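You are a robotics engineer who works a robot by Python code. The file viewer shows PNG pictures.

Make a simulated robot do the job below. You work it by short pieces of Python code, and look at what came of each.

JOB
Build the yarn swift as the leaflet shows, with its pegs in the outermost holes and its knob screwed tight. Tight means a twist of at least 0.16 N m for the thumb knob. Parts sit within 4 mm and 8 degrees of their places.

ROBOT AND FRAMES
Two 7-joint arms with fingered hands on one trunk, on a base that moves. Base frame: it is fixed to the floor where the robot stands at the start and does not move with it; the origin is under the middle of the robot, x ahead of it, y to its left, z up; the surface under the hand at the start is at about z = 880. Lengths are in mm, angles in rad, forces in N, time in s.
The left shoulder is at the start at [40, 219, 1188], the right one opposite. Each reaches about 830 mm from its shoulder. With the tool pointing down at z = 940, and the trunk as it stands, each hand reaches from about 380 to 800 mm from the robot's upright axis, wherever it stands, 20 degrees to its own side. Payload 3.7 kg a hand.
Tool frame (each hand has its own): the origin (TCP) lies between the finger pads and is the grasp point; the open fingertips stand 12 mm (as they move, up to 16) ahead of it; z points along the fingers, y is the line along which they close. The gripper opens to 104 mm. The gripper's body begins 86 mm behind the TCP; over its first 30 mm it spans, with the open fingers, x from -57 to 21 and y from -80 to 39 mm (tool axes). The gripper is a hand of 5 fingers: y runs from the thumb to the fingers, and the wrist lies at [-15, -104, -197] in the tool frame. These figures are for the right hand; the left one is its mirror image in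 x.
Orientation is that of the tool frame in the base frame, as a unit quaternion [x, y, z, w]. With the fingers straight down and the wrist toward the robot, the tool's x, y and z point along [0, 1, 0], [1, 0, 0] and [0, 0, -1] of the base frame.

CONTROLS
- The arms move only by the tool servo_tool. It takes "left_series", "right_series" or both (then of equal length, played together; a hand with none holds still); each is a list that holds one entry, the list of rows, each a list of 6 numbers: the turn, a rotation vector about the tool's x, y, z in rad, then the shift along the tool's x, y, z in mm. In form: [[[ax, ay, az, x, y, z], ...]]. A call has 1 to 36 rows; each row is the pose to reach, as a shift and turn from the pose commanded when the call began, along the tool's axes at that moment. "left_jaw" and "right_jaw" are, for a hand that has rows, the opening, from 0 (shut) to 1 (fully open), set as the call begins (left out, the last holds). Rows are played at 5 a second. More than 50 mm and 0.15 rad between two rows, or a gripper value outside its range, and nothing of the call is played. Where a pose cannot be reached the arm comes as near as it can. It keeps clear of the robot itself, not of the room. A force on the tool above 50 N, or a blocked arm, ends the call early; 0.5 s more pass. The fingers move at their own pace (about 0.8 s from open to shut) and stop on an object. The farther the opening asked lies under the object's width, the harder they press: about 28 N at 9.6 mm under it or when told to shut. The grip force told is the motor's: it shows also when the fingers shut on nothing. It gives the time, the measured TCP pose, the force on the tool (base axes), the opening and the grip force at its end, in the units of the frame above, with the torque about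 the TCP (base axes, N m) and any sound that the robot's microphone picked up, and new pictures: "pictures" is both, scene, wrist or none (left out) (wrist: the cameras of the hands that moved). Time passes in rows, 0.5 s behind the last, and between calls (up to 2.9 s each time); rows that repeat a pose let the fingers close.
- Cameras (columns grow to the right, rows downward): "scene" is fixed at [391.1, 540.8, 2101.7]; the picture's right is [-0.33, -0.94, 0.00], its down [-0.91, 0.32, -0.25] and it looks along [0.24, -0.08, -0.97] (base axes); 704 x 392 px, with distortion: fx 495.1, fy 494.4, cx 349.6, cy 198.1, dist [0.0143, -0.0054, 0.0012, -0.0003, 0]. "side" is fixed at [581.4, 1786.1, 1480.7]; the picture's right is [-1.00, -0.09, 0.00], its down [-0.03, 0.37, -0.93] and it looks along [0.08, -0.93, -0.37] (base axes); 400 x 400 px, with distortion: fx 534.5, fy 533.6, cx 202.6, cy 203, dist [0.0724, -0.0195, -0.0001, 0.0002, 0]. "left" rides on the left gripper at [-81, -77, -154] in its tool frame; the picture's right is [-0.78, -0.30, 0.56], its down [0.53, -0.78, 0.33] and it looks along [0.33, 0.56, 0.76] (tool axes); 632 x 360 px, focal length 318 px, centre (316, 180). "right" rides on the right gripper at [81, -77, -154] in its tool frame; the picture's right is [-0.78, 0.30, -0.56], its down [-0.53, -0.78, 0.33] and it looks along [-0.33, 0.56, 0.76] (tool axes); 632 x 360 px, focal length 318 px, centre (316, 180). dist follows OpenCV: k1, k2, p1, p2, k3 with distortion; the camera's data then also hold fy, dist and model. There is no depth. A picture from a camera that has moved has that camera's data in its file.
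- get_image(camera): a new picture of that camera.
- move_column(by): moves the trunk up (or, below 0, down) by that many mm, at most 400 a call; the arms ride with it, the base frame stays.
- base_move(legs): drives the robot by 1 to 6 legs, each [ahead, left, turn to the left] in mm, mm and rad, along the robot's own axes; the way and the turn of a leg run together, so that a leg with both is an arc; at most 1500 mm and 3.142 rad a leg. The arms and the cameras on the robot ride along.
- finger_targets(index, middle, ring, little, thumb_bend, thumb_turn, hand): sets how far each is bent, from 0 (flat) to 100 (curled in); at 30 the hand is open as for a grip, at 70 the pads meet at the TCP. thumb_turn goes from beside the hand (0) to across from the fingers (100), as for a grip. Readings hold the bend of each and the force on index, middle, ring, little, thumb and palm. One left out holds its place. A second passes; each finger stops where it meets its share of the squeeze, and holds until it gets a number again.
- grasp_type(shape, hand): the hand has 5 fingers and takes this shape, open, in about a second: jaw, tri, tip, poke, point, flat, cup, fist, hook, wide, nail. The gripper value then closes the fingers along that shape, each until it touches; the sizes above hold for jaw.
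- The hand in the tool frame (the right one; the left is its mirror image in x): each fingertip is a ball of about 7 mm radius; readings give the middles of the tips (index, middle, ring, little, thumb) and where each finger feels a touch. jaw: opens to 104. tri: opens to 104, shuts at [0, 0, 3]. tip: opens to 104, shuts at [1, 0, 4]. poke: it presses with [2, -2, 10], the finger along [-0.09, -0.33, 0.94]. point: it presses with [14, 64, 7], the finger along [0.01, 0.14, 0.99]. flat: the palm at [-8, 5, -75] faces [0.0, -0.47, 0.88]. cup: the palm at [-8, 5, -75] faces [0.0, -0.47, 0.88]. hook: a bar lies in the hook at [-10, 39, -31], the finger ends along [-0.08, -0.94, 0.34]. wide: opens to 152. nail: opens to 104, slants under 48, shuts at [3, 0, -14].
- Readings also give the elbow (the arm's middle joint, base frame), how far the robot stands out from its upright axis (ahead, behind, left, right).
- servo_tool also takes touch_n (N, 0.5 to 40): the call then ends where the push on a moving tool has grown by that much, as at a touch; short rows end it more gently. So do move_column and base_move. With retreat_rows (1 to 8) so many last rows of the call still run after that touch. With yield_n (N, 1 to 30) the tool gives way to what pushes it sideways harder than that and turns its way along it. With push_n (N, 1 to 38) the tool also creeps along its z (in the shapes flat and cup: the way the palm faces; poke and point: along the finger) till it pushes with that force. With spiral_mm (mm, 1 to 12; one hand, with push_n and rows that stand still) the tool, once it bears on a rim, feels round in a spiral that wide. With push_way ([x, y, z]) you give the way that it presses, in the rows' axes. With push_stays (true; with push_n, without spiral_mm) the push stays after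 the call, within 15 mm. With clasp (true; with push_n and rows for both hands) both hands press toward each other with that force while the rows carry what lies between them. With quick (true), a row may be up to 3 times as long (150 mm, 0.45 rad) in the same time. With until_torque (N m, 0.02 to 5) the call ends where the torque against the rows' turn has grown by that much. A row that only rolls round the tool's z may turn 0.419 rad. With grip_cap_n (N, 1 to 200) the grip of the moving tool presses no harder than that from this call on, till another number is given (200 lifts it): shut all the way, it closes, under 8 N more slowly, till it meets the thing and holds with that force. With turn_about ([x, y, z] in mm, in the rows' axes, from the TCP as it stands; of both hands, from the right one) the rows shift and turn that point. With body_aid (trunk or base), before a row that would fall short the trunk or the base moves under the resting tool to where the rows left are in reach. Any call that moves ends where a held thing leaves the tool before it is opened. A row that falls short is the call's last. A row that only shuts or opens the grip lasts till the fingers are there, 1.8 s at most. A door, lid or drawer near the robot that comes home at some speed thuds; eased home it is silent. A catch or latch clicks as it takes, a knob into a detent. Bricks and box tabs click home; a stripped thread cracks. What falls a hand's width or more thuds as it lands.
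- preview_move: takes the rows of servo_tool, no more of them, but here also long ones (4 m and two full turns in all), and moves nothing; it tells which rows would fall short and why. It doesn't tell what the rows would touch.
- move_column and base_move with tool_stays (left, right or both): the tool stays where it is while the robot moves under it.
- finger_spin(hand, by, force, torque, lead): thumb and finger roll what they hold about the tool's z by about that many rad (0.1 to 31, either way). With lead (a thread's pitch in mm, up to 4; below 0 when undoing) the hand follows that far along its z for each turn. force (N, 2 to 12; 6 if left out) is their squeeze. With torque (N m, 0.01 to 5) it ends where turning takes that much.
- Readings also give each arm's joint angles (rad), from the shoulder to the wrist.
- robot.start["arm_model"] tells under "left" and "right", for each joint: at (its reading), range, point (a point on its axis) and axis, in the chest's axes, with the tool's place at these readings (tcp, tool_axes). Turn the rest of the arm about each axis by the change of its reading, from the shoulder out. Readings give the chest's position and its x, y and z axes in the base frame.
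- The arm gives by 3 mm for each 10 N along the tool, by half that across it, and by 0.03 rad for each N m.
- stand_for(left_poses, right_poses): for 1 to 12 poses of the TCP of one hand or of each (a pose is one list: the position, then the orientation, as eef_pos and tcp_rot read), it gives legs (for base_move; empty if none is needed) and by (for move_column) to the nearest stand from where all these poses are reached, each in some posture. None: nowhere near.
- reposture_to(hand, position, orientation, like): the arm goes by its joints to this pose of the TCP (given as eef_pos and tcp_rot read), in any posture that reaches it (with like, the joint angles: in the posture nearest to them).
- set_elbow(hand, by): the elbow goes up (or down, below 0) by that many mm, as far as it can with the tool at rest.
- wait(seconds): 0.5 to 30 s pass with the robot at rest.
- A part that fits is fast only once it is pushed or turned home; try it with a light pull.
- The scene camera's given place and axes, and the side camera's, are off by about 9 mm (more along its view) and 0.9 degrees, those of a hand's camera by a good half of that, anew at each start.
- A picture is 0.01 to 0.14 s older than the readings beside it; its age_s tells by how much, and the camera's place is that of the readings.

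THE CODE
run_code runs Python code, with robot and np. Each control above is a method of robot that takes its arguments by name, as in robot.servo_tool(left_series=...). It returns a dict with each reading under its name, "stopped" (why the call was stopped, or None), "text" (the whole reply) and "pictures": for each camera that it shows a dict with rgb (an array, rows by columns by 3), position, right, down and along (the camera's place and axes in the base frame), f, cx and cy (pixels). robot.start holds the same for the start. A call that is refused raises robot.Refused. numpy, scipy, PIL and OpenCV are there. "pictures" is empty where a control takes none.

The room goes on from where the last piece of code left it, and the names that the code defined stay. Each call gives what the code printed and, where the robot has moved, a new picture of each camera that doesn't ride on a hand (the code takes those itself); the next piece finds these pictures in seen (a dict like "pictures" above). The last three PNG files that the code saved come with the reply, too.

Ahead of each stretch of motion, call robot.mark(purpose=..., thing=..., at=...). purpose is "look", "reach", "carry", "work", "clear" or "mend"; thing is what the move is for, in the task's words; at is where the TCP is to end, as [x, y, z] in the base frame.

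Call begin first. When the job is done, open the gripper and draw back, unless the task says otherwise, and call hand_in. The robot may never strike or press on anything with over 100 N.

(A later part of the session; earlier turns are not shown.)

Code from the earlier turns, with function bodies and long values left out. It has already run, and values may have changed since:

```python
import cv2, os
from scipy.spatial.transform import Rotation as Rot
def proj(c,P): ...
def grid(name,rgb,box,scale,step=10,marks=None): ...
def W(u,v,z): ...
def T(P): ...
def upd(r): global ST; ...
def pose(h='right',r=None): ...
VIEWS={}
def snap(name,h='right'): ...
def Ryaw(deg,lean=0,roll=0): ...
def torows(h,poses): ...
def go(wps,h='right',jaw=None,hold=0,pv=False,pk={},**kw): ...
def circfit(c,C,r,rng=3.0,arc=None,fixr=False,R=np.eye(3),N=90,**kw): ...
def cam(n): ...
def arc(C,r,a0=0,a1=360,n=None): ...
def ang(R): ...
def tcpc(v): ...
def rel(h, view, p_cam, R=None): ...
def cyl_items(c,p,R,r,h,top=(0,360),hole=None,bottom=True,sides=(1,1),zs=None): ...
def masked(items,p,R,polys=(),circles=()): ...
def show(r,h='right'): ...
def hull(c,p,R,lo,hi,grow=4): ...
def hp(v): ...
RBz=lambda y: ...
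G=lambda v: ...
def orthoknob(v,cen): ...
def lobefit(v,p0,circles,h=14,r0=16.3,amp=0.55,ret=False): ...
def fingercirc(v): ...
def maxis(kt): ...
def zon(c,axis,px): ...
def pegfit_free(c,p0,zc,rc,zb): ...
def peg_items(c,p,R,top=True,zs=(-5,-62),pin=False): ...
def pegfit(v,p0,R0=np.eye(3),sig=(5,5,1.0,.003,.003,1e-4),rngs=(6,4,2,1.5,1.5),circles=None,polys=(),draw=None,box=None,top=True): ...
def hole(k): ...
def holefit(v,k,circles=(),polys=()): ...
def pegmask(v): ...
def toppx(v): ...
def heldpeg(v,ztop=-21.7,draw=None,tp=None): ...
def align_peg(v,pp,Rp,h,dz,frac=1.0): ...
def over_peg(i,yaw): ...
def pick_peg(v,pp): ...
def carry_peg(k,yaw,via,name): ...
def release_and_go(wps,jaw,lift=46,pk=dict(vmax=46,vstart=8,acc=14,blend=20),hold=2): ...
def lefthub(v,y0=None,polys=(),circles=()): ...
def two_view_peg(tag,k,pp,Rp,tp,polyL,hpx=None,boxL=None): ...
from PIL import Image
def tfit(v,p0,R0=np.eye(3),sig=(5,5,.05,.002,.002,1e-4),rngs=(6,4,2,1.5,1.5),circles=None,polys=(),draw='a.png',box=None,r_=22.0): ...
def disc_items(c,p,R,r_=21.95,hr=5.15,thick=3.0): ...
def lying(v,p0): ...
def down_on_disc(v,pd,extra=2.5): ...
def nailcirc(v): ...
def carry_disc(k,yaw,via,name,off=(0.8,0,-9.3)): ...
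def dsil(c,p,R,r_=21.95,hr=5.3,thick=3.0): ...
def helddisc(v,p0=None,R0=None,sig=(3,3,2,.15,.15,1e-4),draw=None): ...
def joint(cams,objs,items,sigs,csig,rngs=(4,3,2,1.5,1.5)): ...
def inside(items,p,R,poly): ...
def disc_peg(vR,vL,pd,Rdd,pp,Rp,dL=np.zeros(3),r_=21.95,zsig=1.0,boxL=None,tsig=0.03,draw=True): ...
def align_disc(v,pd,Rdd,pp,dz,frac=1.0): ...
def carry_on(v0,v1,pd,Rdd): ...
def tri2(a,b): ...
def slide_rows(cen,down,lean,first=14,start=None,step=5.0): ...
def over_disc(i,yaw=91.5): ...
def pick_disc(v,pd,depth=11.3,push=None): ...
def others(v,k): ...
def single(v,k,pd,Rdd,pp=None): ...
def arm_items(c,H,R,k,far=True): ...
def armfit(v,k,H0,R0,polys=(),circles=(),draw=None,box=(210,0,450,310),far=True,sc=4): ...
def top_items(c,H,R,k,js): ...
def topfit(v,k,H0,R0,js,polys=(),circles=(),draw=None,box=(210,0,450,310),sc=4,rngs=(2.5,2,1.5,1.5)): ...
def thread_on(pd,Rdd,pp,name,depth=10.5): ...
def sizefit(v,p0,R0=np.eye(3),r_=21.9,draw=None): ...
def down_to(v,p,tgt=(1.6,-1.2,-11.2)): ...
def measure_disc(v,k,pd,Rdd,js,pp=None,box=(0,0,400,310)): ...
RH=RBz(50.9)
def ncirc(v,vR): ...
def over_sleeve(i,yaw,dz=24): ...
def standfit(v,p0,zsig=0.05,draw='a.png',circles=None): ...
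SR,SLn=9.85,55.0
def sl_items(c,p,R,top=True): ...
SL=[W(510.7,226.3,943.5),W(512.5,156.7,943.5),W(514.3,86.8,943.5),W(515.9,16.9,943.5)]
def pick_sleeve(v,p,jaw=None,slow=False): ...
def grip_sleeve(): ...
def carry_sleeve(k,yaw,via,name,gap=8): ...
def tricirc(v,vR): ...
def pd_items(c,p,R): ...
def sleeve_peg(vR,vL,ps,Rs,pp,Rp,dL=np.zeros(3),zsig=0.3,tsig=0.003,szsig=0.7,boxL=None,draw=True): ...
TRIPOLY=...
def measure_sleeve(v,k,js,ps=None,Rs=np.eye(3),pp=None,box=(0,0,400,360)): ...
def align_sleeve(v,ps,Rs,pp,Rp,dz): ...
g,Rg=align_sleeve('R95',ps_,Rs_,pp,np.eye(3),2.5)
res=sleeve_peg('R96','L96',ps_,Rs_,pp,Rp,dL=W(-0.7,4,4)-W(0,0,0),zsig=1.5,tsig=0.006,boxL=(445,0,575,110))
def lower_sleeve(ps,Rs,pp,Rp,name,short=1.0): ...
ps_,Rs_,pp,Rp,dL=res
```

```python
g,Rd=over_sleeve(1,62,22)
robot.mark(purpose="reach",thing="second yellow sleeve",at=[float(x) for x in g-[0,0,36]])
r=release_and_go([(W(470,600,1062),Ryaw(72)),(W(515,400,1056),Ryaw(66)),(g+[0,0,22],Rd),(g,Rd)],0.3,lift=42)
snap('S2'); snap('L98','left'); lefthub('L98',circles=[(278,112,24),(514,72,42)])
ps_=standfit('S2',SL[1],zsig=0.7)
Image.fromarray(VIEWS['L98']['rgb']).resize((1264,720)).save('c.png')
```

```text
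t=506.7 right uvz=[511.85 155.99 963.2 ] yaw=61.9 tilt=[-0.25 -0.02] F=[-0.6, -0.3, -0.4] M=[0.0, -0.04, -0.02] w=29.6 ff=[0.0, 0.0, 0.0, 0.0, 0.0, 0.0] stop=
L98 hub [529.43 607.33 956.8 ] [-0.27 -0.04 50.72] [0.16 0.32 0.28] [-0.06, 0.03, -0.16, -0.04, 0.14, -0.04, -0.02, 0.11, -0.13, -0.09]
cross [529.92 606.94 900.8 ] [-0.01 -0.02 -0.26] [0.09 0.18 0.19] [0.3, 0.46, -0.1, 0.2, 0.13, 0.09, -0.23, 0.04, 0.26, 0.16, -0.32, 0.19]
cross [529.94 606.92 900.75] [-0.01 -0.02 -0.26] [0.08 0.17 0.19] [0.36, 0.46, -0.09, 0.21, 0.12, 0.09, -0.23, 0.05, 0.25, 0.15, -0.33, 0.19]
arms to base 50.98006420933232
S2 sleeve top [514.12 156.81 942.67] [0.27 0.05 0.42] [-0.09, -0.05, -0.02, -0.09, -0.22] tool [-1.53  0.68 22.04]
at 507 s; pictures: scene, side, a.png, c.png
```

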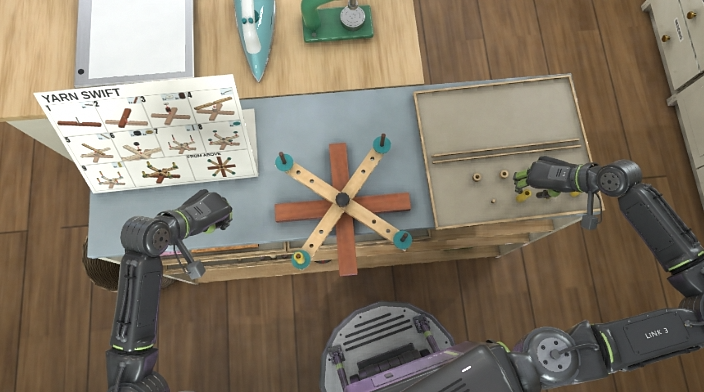

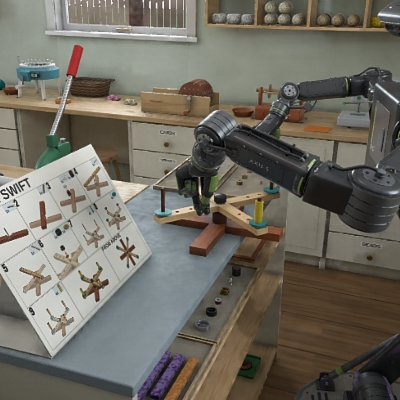

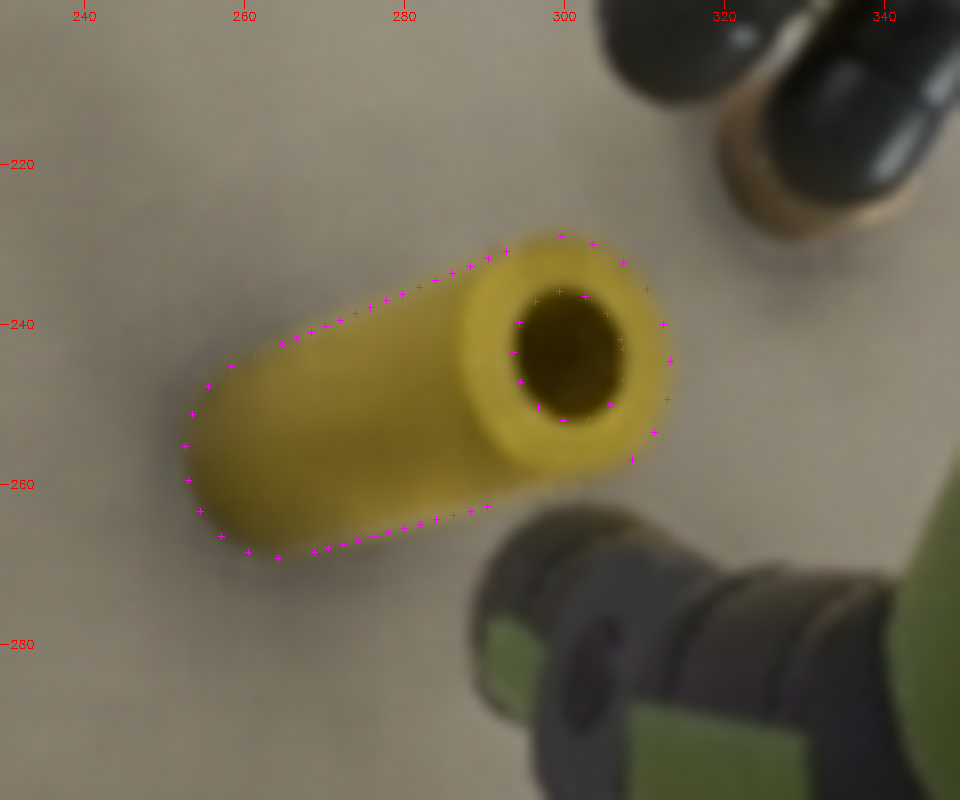

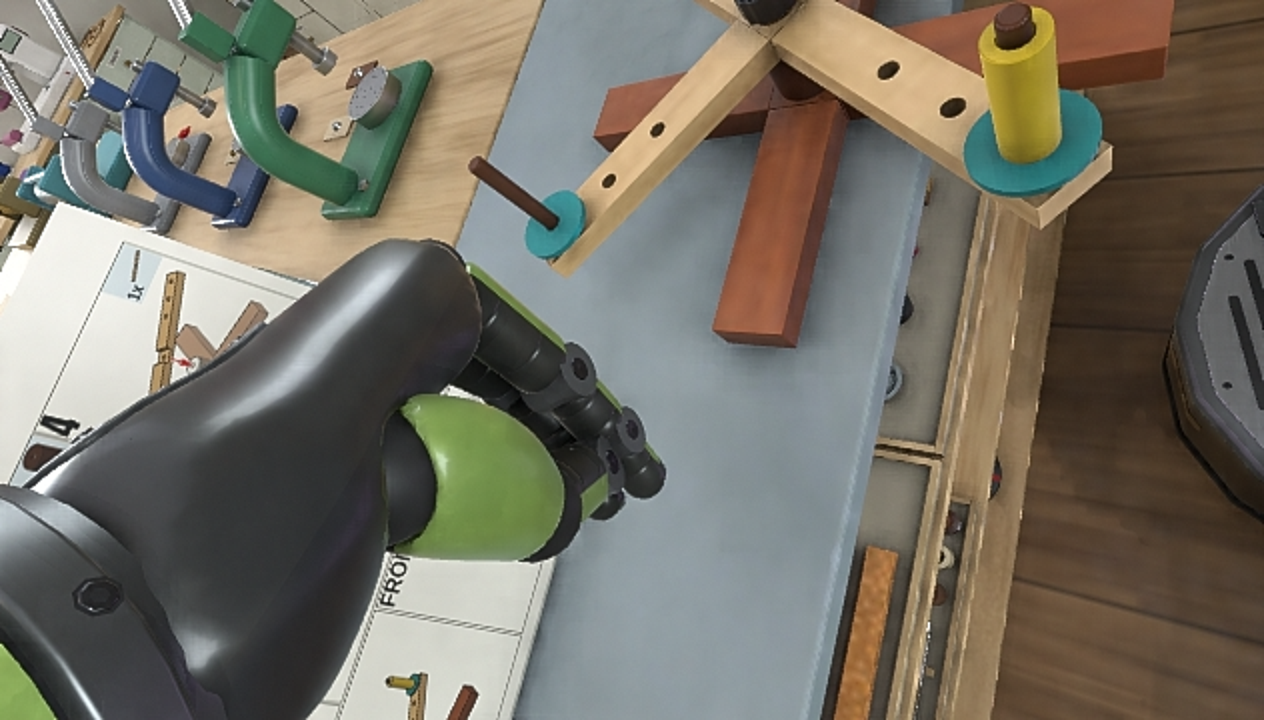

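```python
RH=RBz(50.85); SLON=[0]
def others(v,k):
    c=cam(v); pl=[]
    for j in range(4):
        w=12 if j in SLON else 9
        pl.append(hull(c,hole(j),np.eye(3),(-w,-w,0),(w,w,75)))
        pl.append(cv2.convexHull(np.float32(np.vstack([proj(c,hole(j)+arc((0,0,z),26,n=24)[0]) for z in (3,8)])))[:,0].tolist() if (hole(j)-c['position'])@c['along']>60 else pl[-1])
    return pl
r=pick_sleeve('S2',ps_)
snap('S2b'); ps_=standfit('S2b',ps_,zsig=0.7,draw=None)
tcv,Rv=tcpc('S2b'); t=Rv.T@(ps_-tcv); assert abs(t[0])<2.5 and abs(t[1]-0.7)<2.5
grip_sleeve()
r=carry_sleeve(2,60,[(W(570,290,1070),Ryaw(61)),(W(645,455,1086),Ryaw(60))],"second yellow sleeve",gap=6)
snap('R99')
ps_,Rs_,pp,Rp,_=measure_sleeve('R99',2,(0,1,2,3))
```

```text
t=508.3 right uvz=[513.38 155.24 927.  ] yaw=61.9 tilt=[-0.25 -0.02] F=[-0.5, -0.1, 0.0] M=[0.02, -0.02, -0.05] w=29.6 ff=[0.1, 0.0, 0.0, 0.1, 0.0, 0.1] stop=
S2b sleeve top [514.08 157.34 942.06] [0.27 0.05 0.34] [0.06, 0.1, 0.04, -0.09, 0.74] tool [ -0.96   0.68 -14.74]
t=509.8 right uvz=[513.29 155.22 927.  ] yaw=61.9 tilt=[-0.25 -0.02] F=[0.1, -0.11, 0.05] M=[-0.03, 0.0, 0.02] w=12.9 ff=[3.3, 4.1, 0.0, 0.0, 6.4, 0.0] stop=
    right_touch: [[5.1, 10.3, 4.1], [-5.8, 7.8, 4.8], -, -, [0.8, -8.2, 2.8]]
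t=514.3 right uvz=[ 662.84  499.52 1076.3 ] yaw=60.1 tilt=[0.09 0.21] F=[-0.5, 1.1, 0.1] M=[-0.02, 0.01, 0.03] w=10.7 ff=[3.3, 3.9, 0.0, 0.0, 5.8, 0.0] stop=
    right_touch: [[6.0, 10.2, 4.1], [-6.0, 8.6, 3.9], -, -, [0.0, -7.8, 3.4]]
disc [663.08 498.19 964.5 ] 22.22
R99 hole [662.6  499.25 957.33] [ 0.31 -0.23 50.78] [0.11 0.1  0.45] [0.03, 0.03, 0.0, -0.04, 0.05, -0.19, -0.17, -0.11, -0.12, 0.04, -0.33, -0.43]
sleeve top [ 665.31  500.83 1092.74] [-0.81  1.84] tool [ -1.67   1.66 -15.68] | peg [ 663.58  498.74 1028.21] [0.15 0.05] | bottom - peg top [0.21 0.9  9.56] dL [0. 0. 0.] [0.13, -0.12, -0.12, 0.02, 0.07, -0.18, 0.24, 0.05]
at 514 s; pictures: scene, side, c.png, a.png
```

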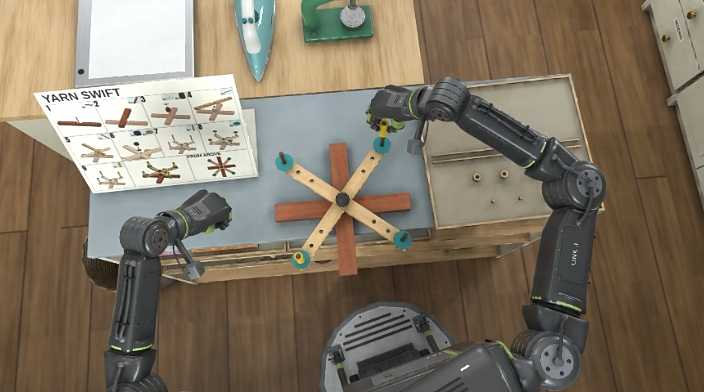

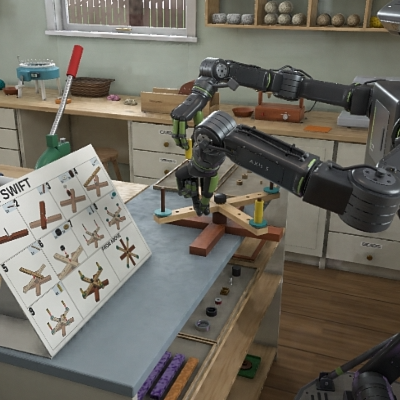

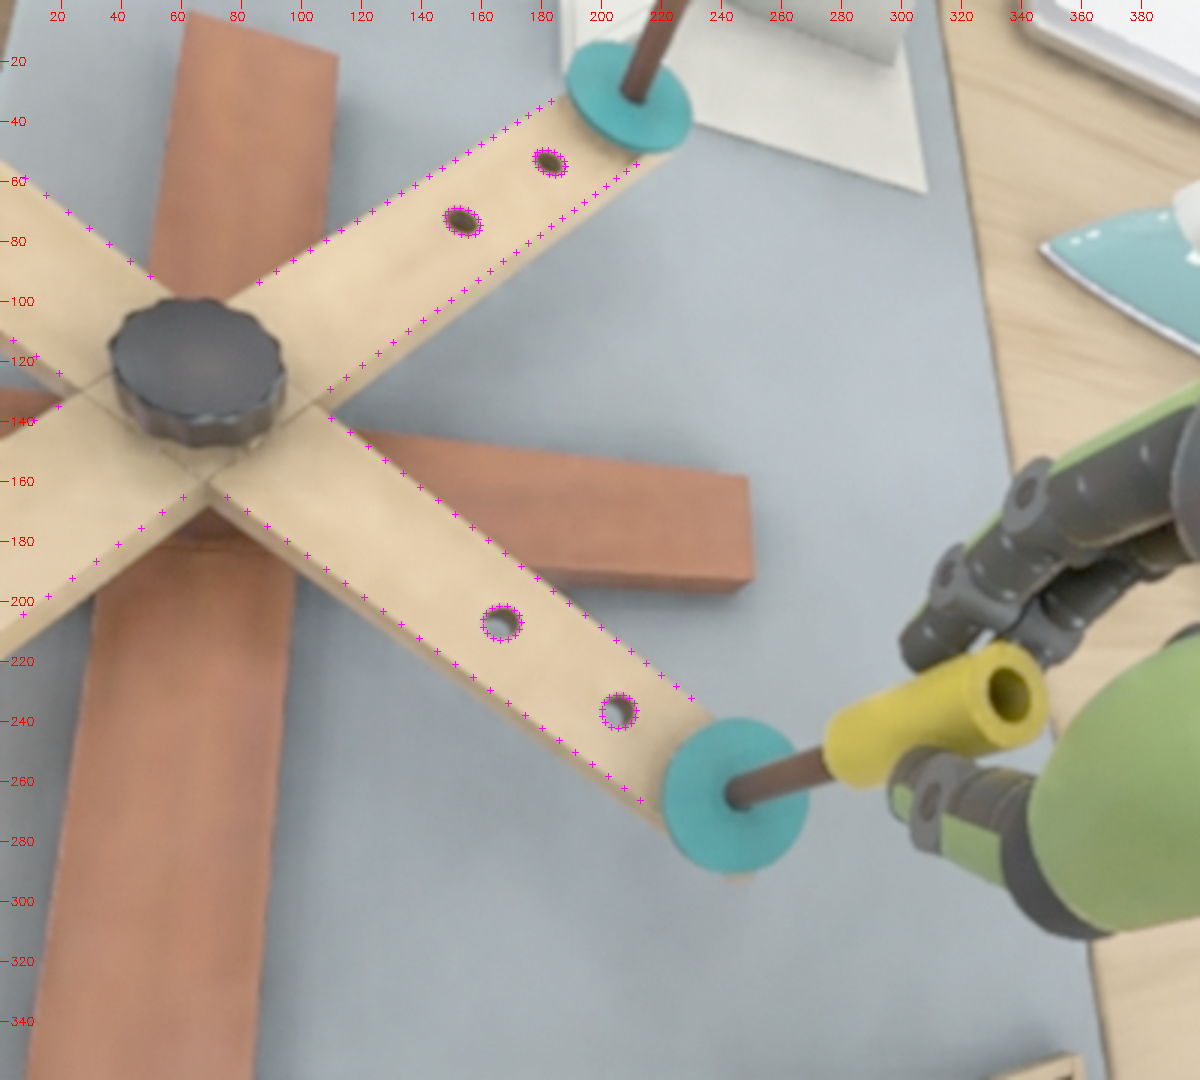

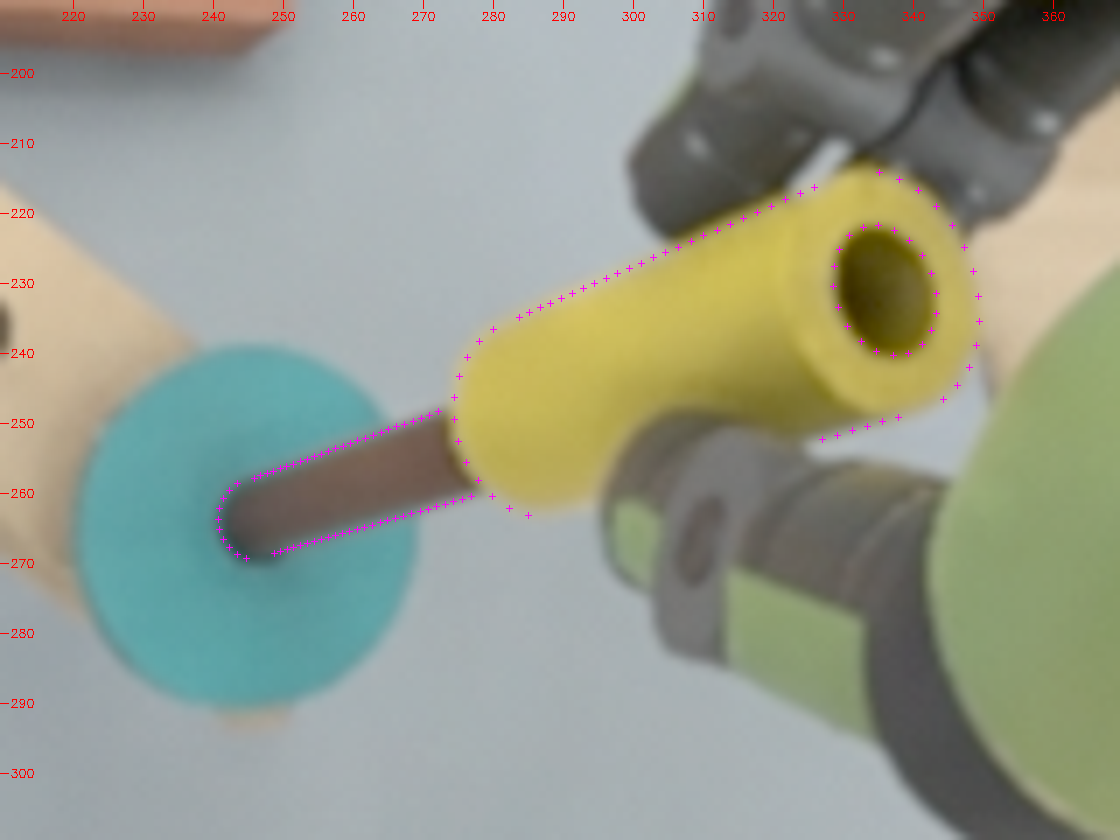

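```python
def lower_sleeve(ps,Rs,pp,Rp,name,short=1.0):
    pr,Rr=pose('right'); b=ps+Rs@[0,0,-SLn]; gp=ps+Rs@[0,0,-17.5]; gap=b[2]-pp[2]; D=gap+64-short
    d0=pp-b; d0[2]=0; d1=pp+Rp@[0,0,37.5-64]-gp; d1[2]=0
    robot.mark(purpose="work",thing=name,at=[float(x) for x in pr+d1-[0,0,D]])
    zs=[gap*0.2,gap*0.55,gap*0.85,gap+0.6,gap+2.6,gap+5.5]+list(np.linspace(gap+5.5,D-2,int(np.ceil((D-7.5-gap)/5))+1)[1:])+[D]
    ps2=[(pr+d0*(0.7 if i==0 else 1)+(d1-d0)*np.clip((z-gap-3)/14,0,1)+[0,0,-z],Rr) for i,z in enumerate(zs)]
    r=upd(robot.servo_tool(right_series=[torows('right',ps2)],touch_n=2.5)); show(r); print('went',pr[2]-pose('right')[0][2],'of',D); return r
r=lower_sleeve(ps_,Rs_,pp+W(-0.3,0,0.3)-W(0,0,0),np.eye(3),"second yellow sleeve",short=1.5)
snap('R100'); grid('a.png',G('R100'),(210,190,370,310),7,10)
```

```text
t=518.2 right uvz=[ 660.88  498.3  1003.5 ] yaw=60.1 tilt=[0.04 0.11] F=[-1.0, 0.4, -0.3] M=[0.0, 0.0, -0.01] w=12.0 ff=[3.6, 4.2, 0.0, 0.0, 6.2, 0.0] stop=
    right_touch: [[4.9, 10.4, 2.5], [-5.7, 8.7, 3.4], -, -, [0.7, -7.8, 3.5]]
went 72.79999999999995 of 71.76484650426846
at 518 s; pictures: scene, side, a.png
```

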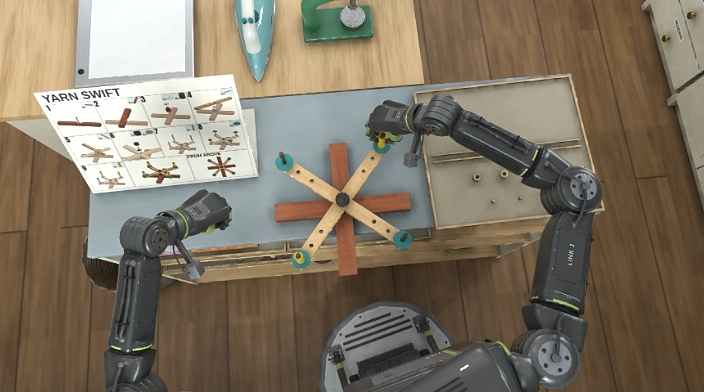

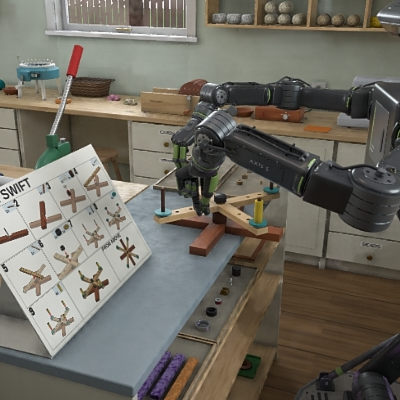

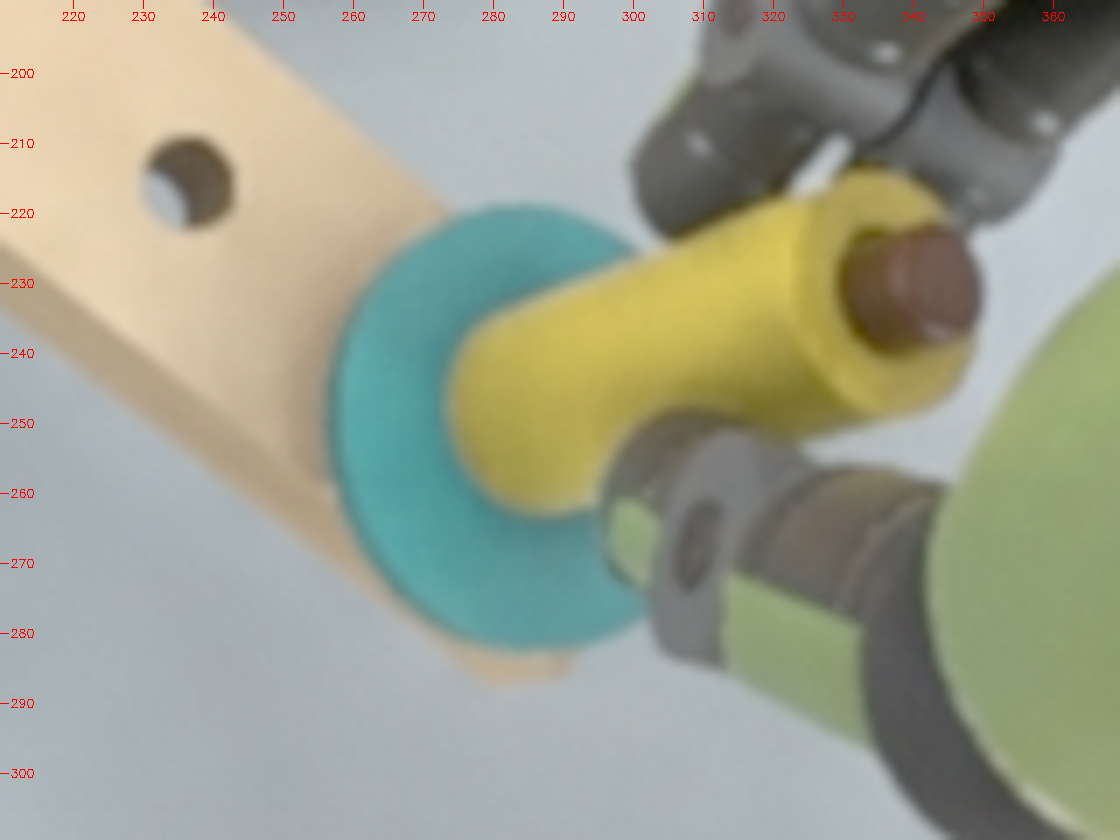

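```python
SLON=[0,2]
g,Rd=over_sleeve(2,56,22)
robot.mark(purpose="reach",thing="third yellow sleeve",at=[float(x) for x in g-[0,0,36]])
r=release_and_go([(W(620,390,1060),Ryaw(59)),(g+[0,0,30],Rd),(g,Rd)],0.3,lift=42)
snap('S3'); snap('L101','left'); lefthub('L101',circles=[(278,112,24),(514,72,42)])
ps_=standfit('S3',SL[2],zsig=0.7)
```

```text
t=523.4 right uvz=[512.8   84.83 964.7 ] yaw=56.0 tilt=[-0.36  0.04] F=[0.1, 0.4, 1.3] M=[0.01, -0.02, -0.02] w=30.7 ff=[0.1, 0.0, 0.0, 0.1, 0.0, 0.0] stop=
L101 hub [529.58 607.24 956.65] [-0.19 -0.03 50.69] [0.16 0.33 0.29] [-0.02, 0.01, -0.09, -0.07, 0.14, -0.05, -0.04, 0.1, -0.17, -0.13]
cross [529.94 606.94 900.82] [-0.01 -0.02 -0.26] [0.1  0.19 0.2 ] [0.28, 0.45, -0.09, 0.21, 0.13, 0.13, -0.24, -0.01, 0.24, 0.16, -0.27, 0.43]
cross [529.99 606.9  900.76] [-0.02 -0.02 -0.26] [0.09 0.18 0.19] [0.33, 0.45, -0.08, 0.22, 0.12, 0.12, -0.24, 0.01, 0.23, 0.16, -0.27, 0.22]
arms to base 50.94956211900595
S3 sleeve top [514.52  87.53 941.94] [0.28 0.05 0.43] [-0.14, -0.04, 0.11, -0.07, 0.66] tool [-1.45  1.9  24.23]
at 523 s; pictures: scene, side, a.png
```

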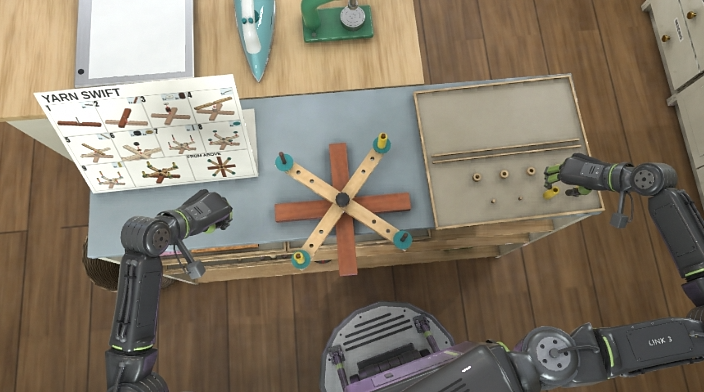

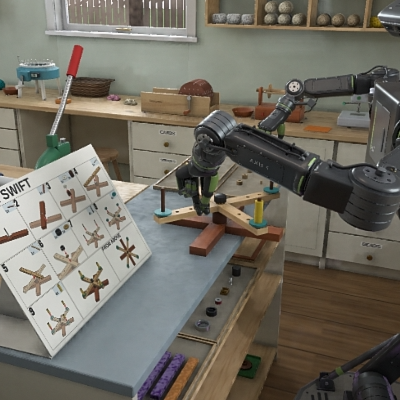

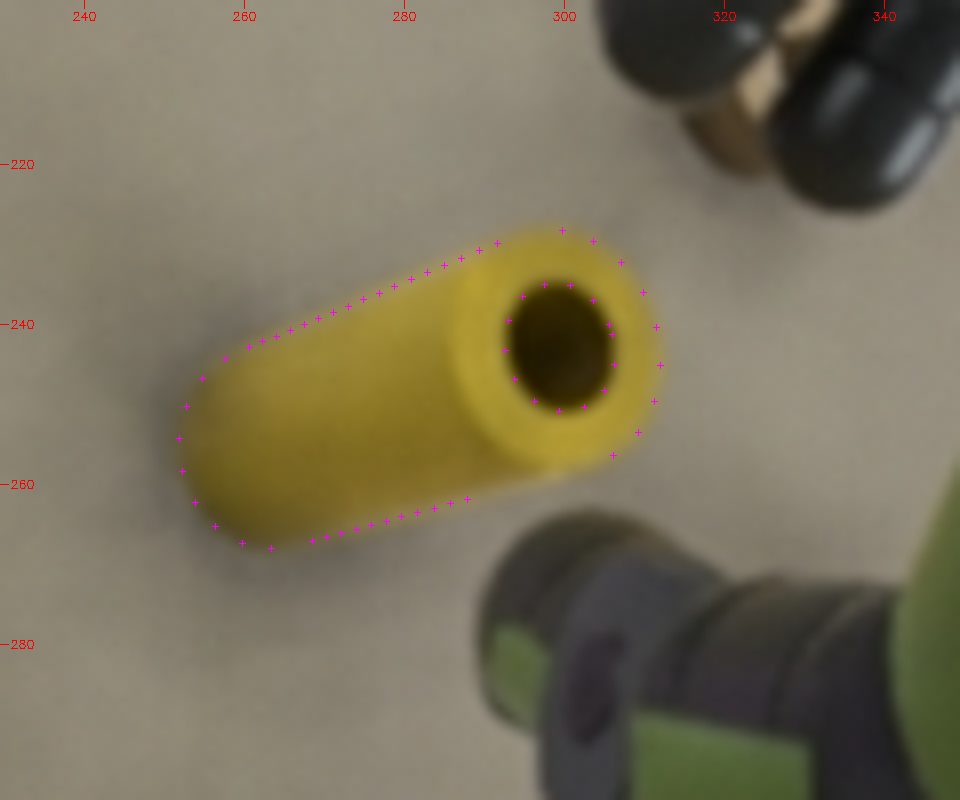

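```python
RH=RBz(50.75)
r=pick_sleeve('S3',ps_)
snap('S3b'); ps_=standfit('S3b',ps_,zsig=0.7,draw=None)
tcv,Rv=tcpc('S3b'); t=Rv.T@(ps_-tcv); assert abs(t[0])<2.5 and abs(t[1]-0.7)<2.5
grip_sleeve()
r=carry_sleeve(3,58,[(W(535,260,1060),Ryaw(57)),(W(580,520,1088),Ryaw(58)),(W(625,695,1086),Ryaw(58))],"third yellow sleeve",gap=5)
snap('R102'); snap('L102','left')
ps_,Rs_,pp,Rp,_=measure_sleeve('R102',3,(3,),box=(60,190,360,360))
res=sleeve_peg('R102','L102',ps_,Rs_,pp,Rp,dL=W(-2,1.5,1)-W(0,0,0),zsig=1.5,tsig=0.006,boxL=(180,25,310,135))
```

```text
t=524.8 right uvz=[516.33  87.17 927.4 ] yaw=56.1 tilt=[-0.36  0.04] F=[-0.7, 0.5, -0.3] M=[-0.03, 0.01, -0.03] w=30.7 ff=[0.0, 0.1, 0.0, 0.0, 0.0, 0.1] stop=
S3b sleeve top [515.67  86.97 942.6 ] [0.27 0.05 0.35] [-0.01, 0.01, 0.18, 0.01, 0.36] tool [ -1.01  -1.5  -14.78]
t=526.3 right uvz=[516.35  87.08 927.7 ] yaw=56.1 tilt=[-0.36  0.04] F=[-0.09, 0.1, 0.11] M=[-0.01, 0.0, -0.02] w=12.1 ff=[3.8, 3.9, 0.1, 0.0, 7.0, 0.0] stop=
    right_touch: [[7.2, 9.3, 4.3], [-5.8, 6.5, 4.0], -, -, [1.1, -9.2, 2.9]]
t=532.4 right uvz=[ 641.27  737.23 1070.8 ] yaw=57.9 tilt=[0. 0.] F=[0.2, -0.2, -0.8] M=[0.02, 0.0, 0.02] w=10.9 ff=[3.6, 4.2, 0.0, 0.0, 6.6, 0.0] stop=
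    right_touch: [[7.1, 8.5, 4.3], [-5.8, 6.2, 3.4], -, -, [1.6, -9.0, 2.8]]
disc [638.3  739.79 964.5 ] 22.0
R102 hole [637.48 738.89 956.98] [-0.08  0.06 50.85] [0.25 0.2  0.9 ] [0.12, 0.03, -0.01, -0.06]
sleeve top [ 641.45  740.07 1087.96] [-4.08  2.09] tool [  0.29   1.5  -15.56] | peg [ 638.67  739.55 1027.88] [0.07 0.04] | bottom - peg top [ 1.79 -3.76  5.26] dL [0. 0. 0.] [0.14, -0.1, 0.03, -0.09, -0.0, -0.19, 0.19, 0.06]
sleeve top [ 641.61  740.08 1087.77] [-3.99  1.97] tool [  0.17   1.59 -15.36] | peg [ 638.53  739.42 1028.13] [0.2  0.02] | bottom - peg top [ 2.19 -3.51  4.8 ] dL [-5.59  4.35  4.34] [0.17, -0.09, 0.07, -0.08, -0.0, -0.18, 0.21, 0.02, 0.03, 0.07, -0.08, -0.12, 0.08, -0.01]
at 532 s; pictures: scene, side, c.png, a.png, b.png
```

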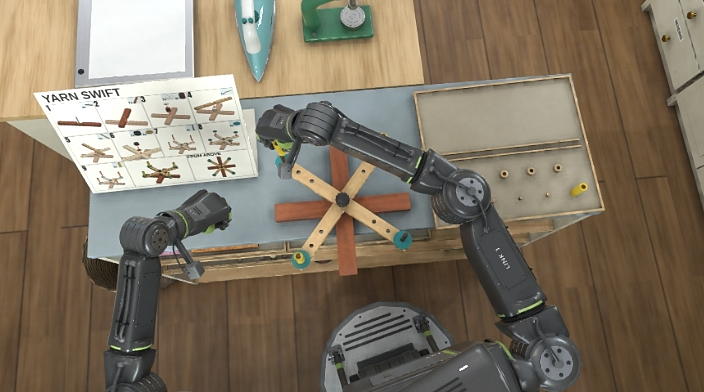

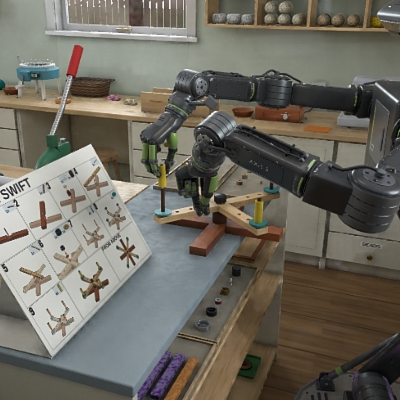

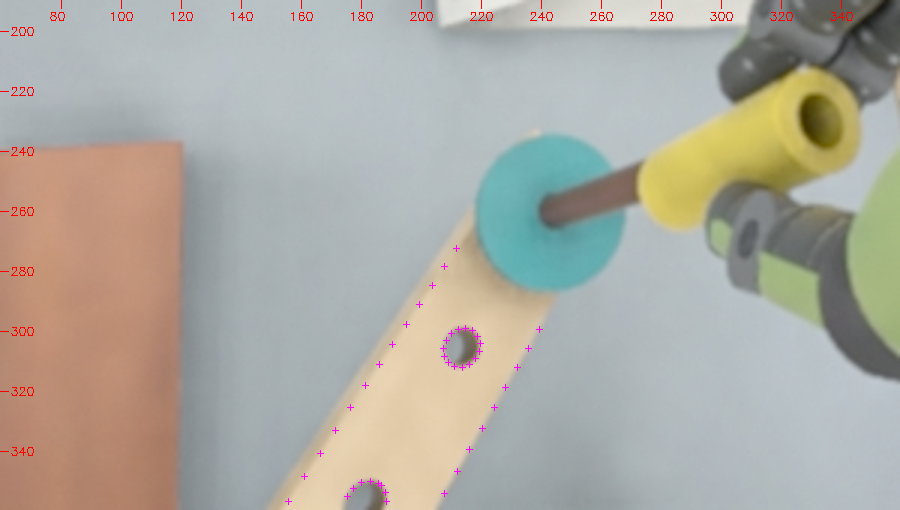

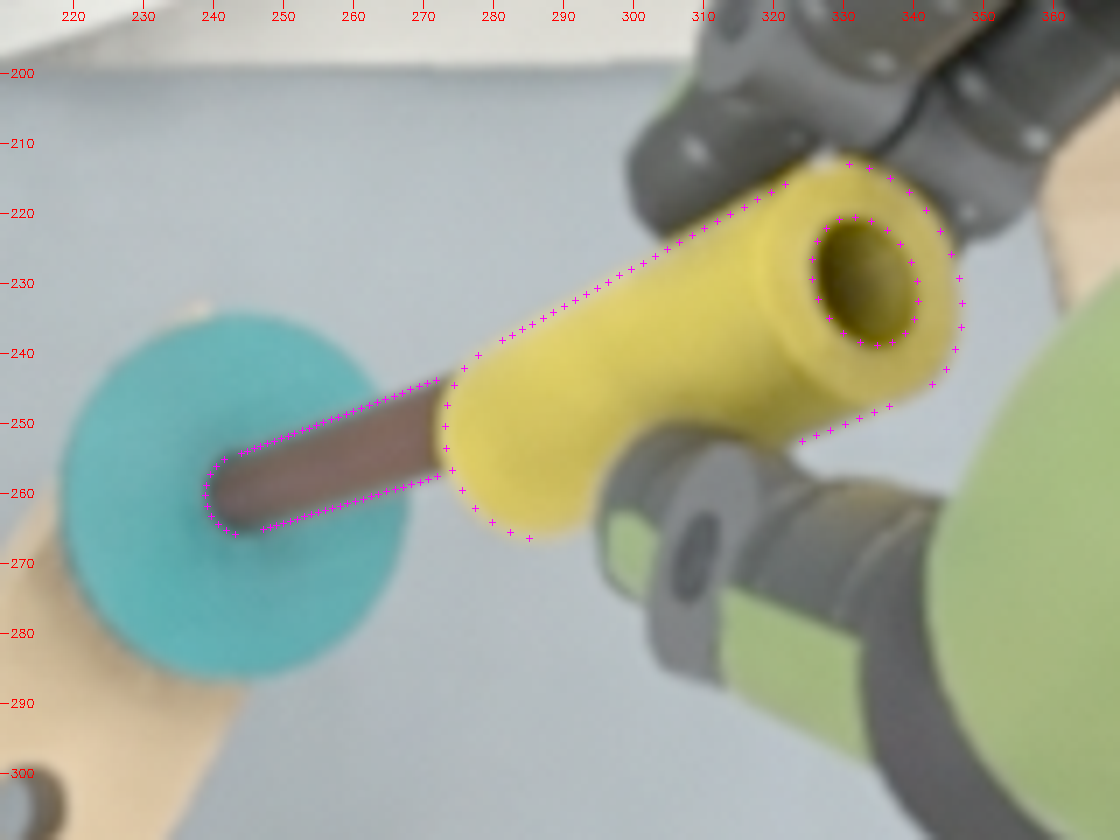

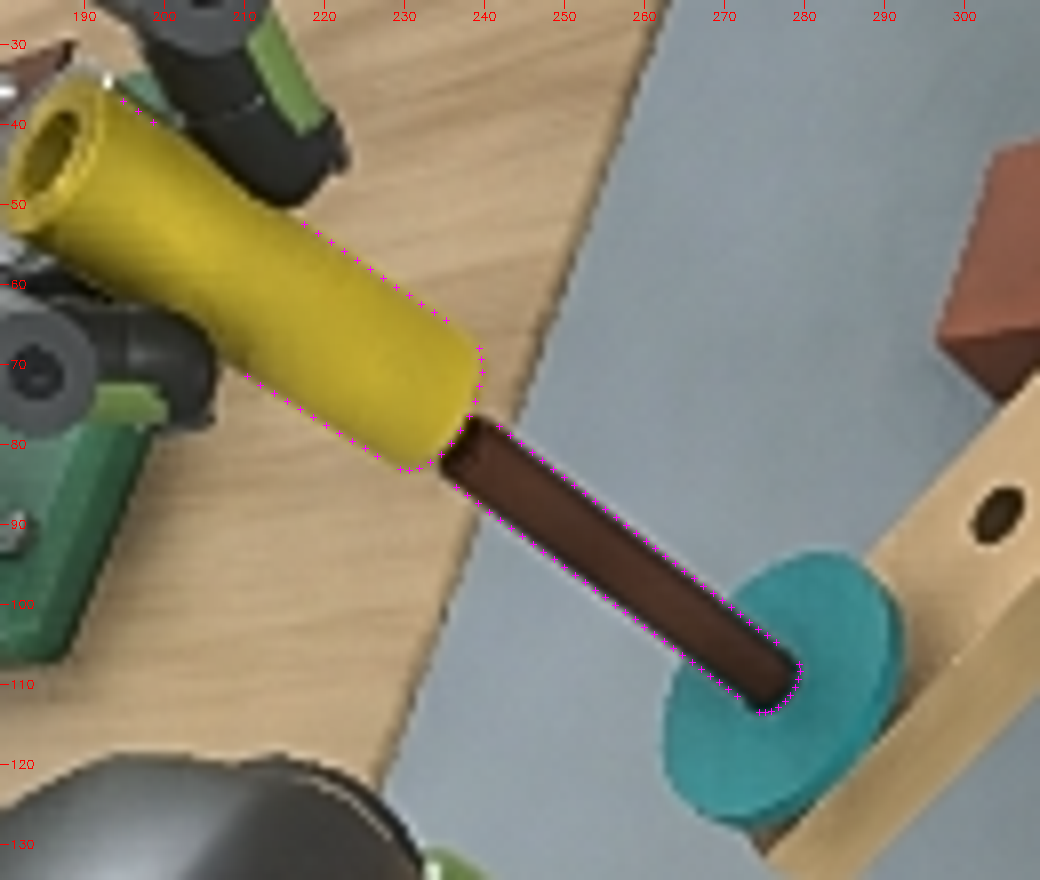

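```python
ps_,Rs_,pp,Rp,dL=res
g,Rg=align_sleeve('R102',ps_,Rs_,pp,np.eye(3),3.0)
r=go([(g,Rg)],pk=dict(vmax=5,wmax=0.03,vstart=2.5,vend=1.5,acc=2))
snap('R103'); snap('L103','left'); ps_,Rs_=carry_on('R102','R103',ps_,Rs_)
ps_,Rs_,pp,Rp,_=measure_sleeve('R103',3,(3,),ps_,Rs_,pp,box=(60,190,360,360))
res=sleeve_peg('R103','L103',ps_,Rs_,pp,Rp,dL=dL,zsig=1.5,tsig=0.006,boxL=(180,25,310,135))
```

```text
t=533.7 right uvz=[ 635.42  737.08 1070.  ] yaw=57.6 tilt=[-3.62  1.44] F=[0.3, 0.0, -0.3] M=[0.02, -0.03, 0.02] w=10.9 ff=[3.5, 4.2, 0.0, 0.0, 6.6, 0.0] stop=
    right_touch: [[6.7, 8.8, 4.0], [-5.9, 6.6, 3.9], -, -, [1.0, -9.6, 3.1]]
disc [638.49 740.24 964.13] 22.14
R103 hole [636.87 739.14 958.29] [-0.05  0.02 50.82] [0.48 0.25 1.31] [0.08, 0.01, -0.04]
sleeve top [ 636.33  739.51 1087.47] [-0.54  0.14] tool [  0.69   1.16 -16.17] | peg [ 638.2   739.86 1029.21] [0.06 0.02] | bottom - peg top [-1.87 -0.89  3.26] dL [0. 0. 0.] [0.2, -0.16, -0.11, 0.03, 0.06, -0.23, 0.19, 0.05]
sleeve top [ 636.88  739.63 1086.82] [-0.41  0.07] tool [  0.27   1.52 -15.51] | peg [ 637.91  739.67 1029.65] [ 0.21 -0.03] | bottom - peg top [-1.   -0.44  2.17] dL [-6.23  4.57  5.93] [0.29, -0.11, 0.06, -0.04, -0.01, -0.23, 0.21, -0.03, -0.05, 0.16, -0.04, -0.11, 0.07, 0.02]
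at 534 s; pictures: scene, side, c.png, a.png, b.png
```

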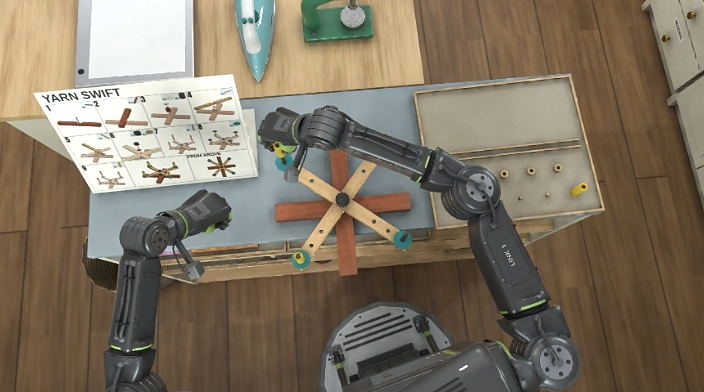

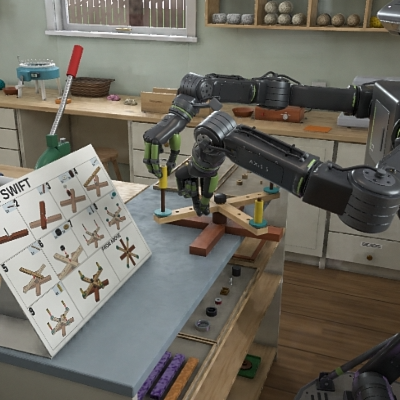

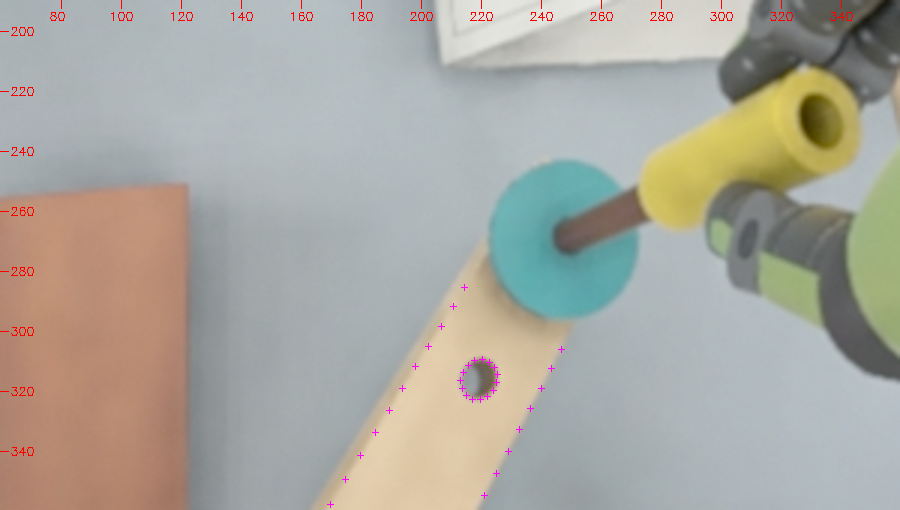

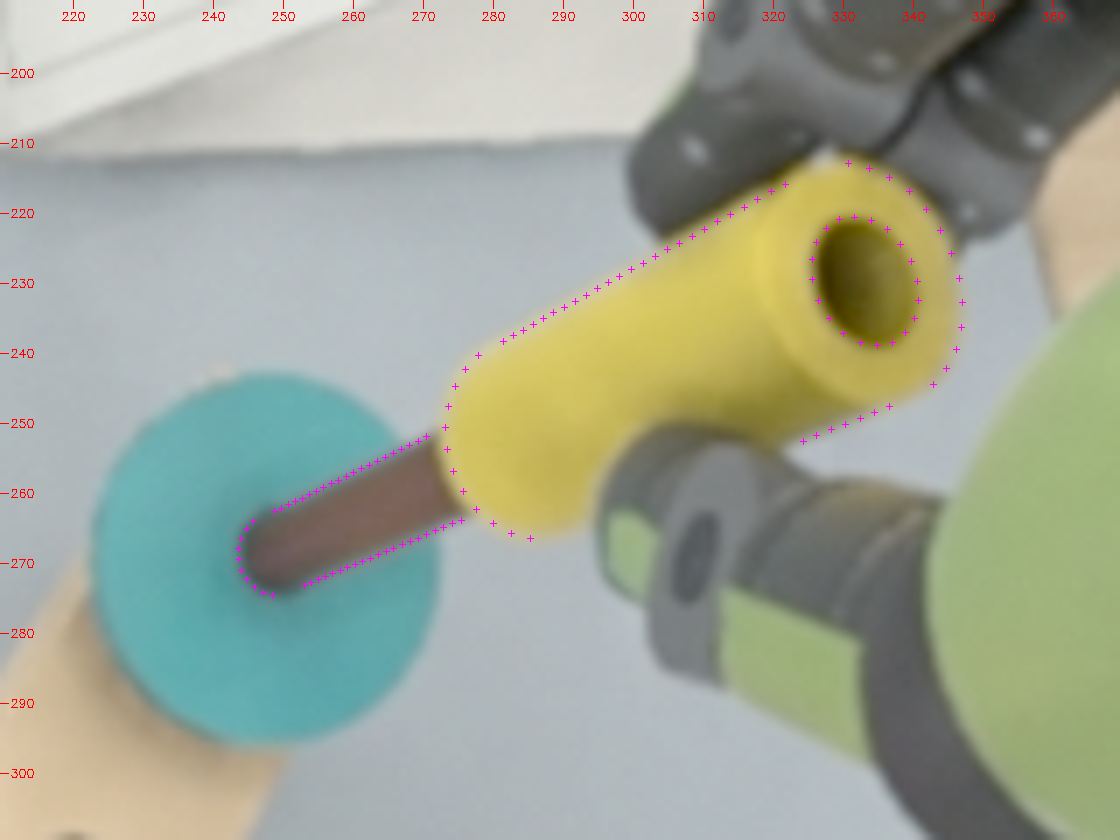

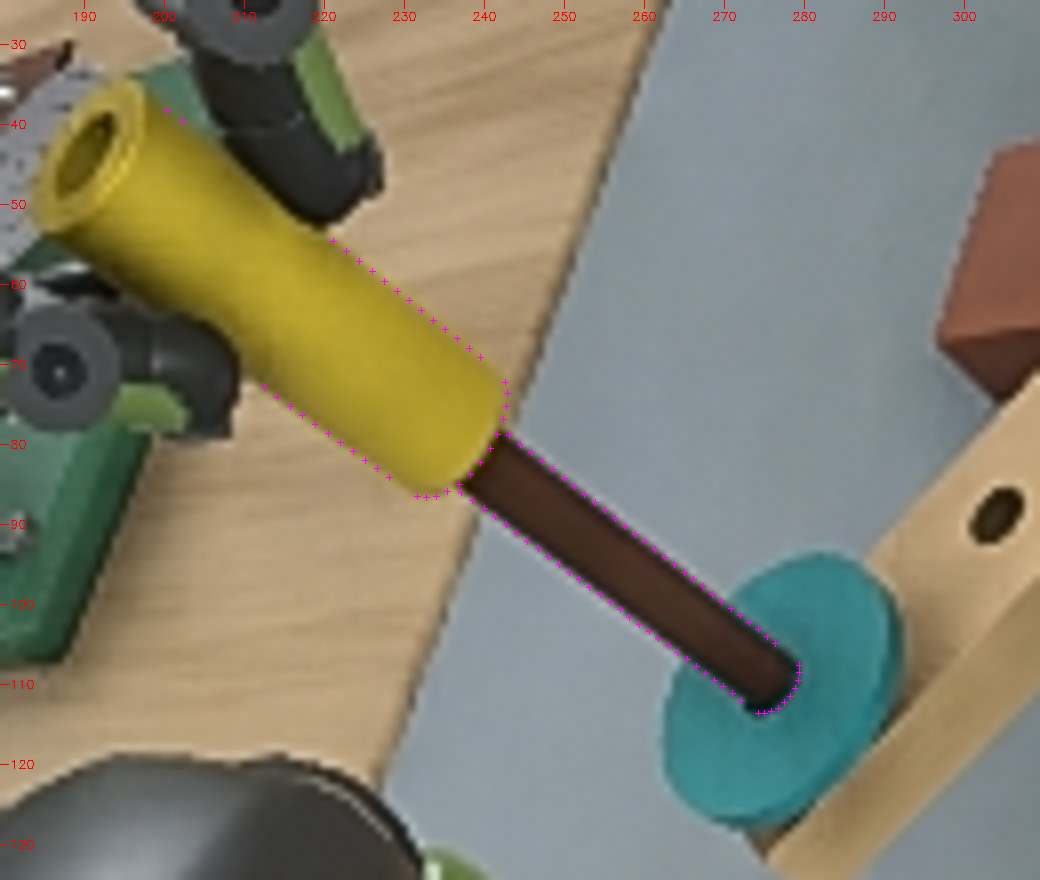

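```python
ps_,Rs_,pp,Rp,dL=res
r=lower_sleeve(ps_,Rs_,pp,np.eye(3),"third yellow sleeve",short=1.0)
snap('R104'); snap('L104','left'); grid('a.png',G('R104'),(210,190,370,310),7,10); grid('b.png',VIEWS['L104']['rgb'],(190,40,320,150),8,10)
```

```text
t=537.8 right uvz=[ 638.01  738.67 1005.8 ] yaw=57.6 tilt=[-3.62  1.44] F=[0.9, 0.4, 0.1] M=[0.01, -0.02, 0.02] w=8.4 ff=[4.1, 3.6, 0.0, 0.0, 6.6, 0.0] stop=
    right_touch: [[7.0, 8.5, 3.9], [-5.4, 5.7, 5.6], -, -, [1.0, -9.8, 4.9]]
went 64.20000000000005 of 65.17425356821013
at 538 s; pictures: scene, side, a.png, b.png
```

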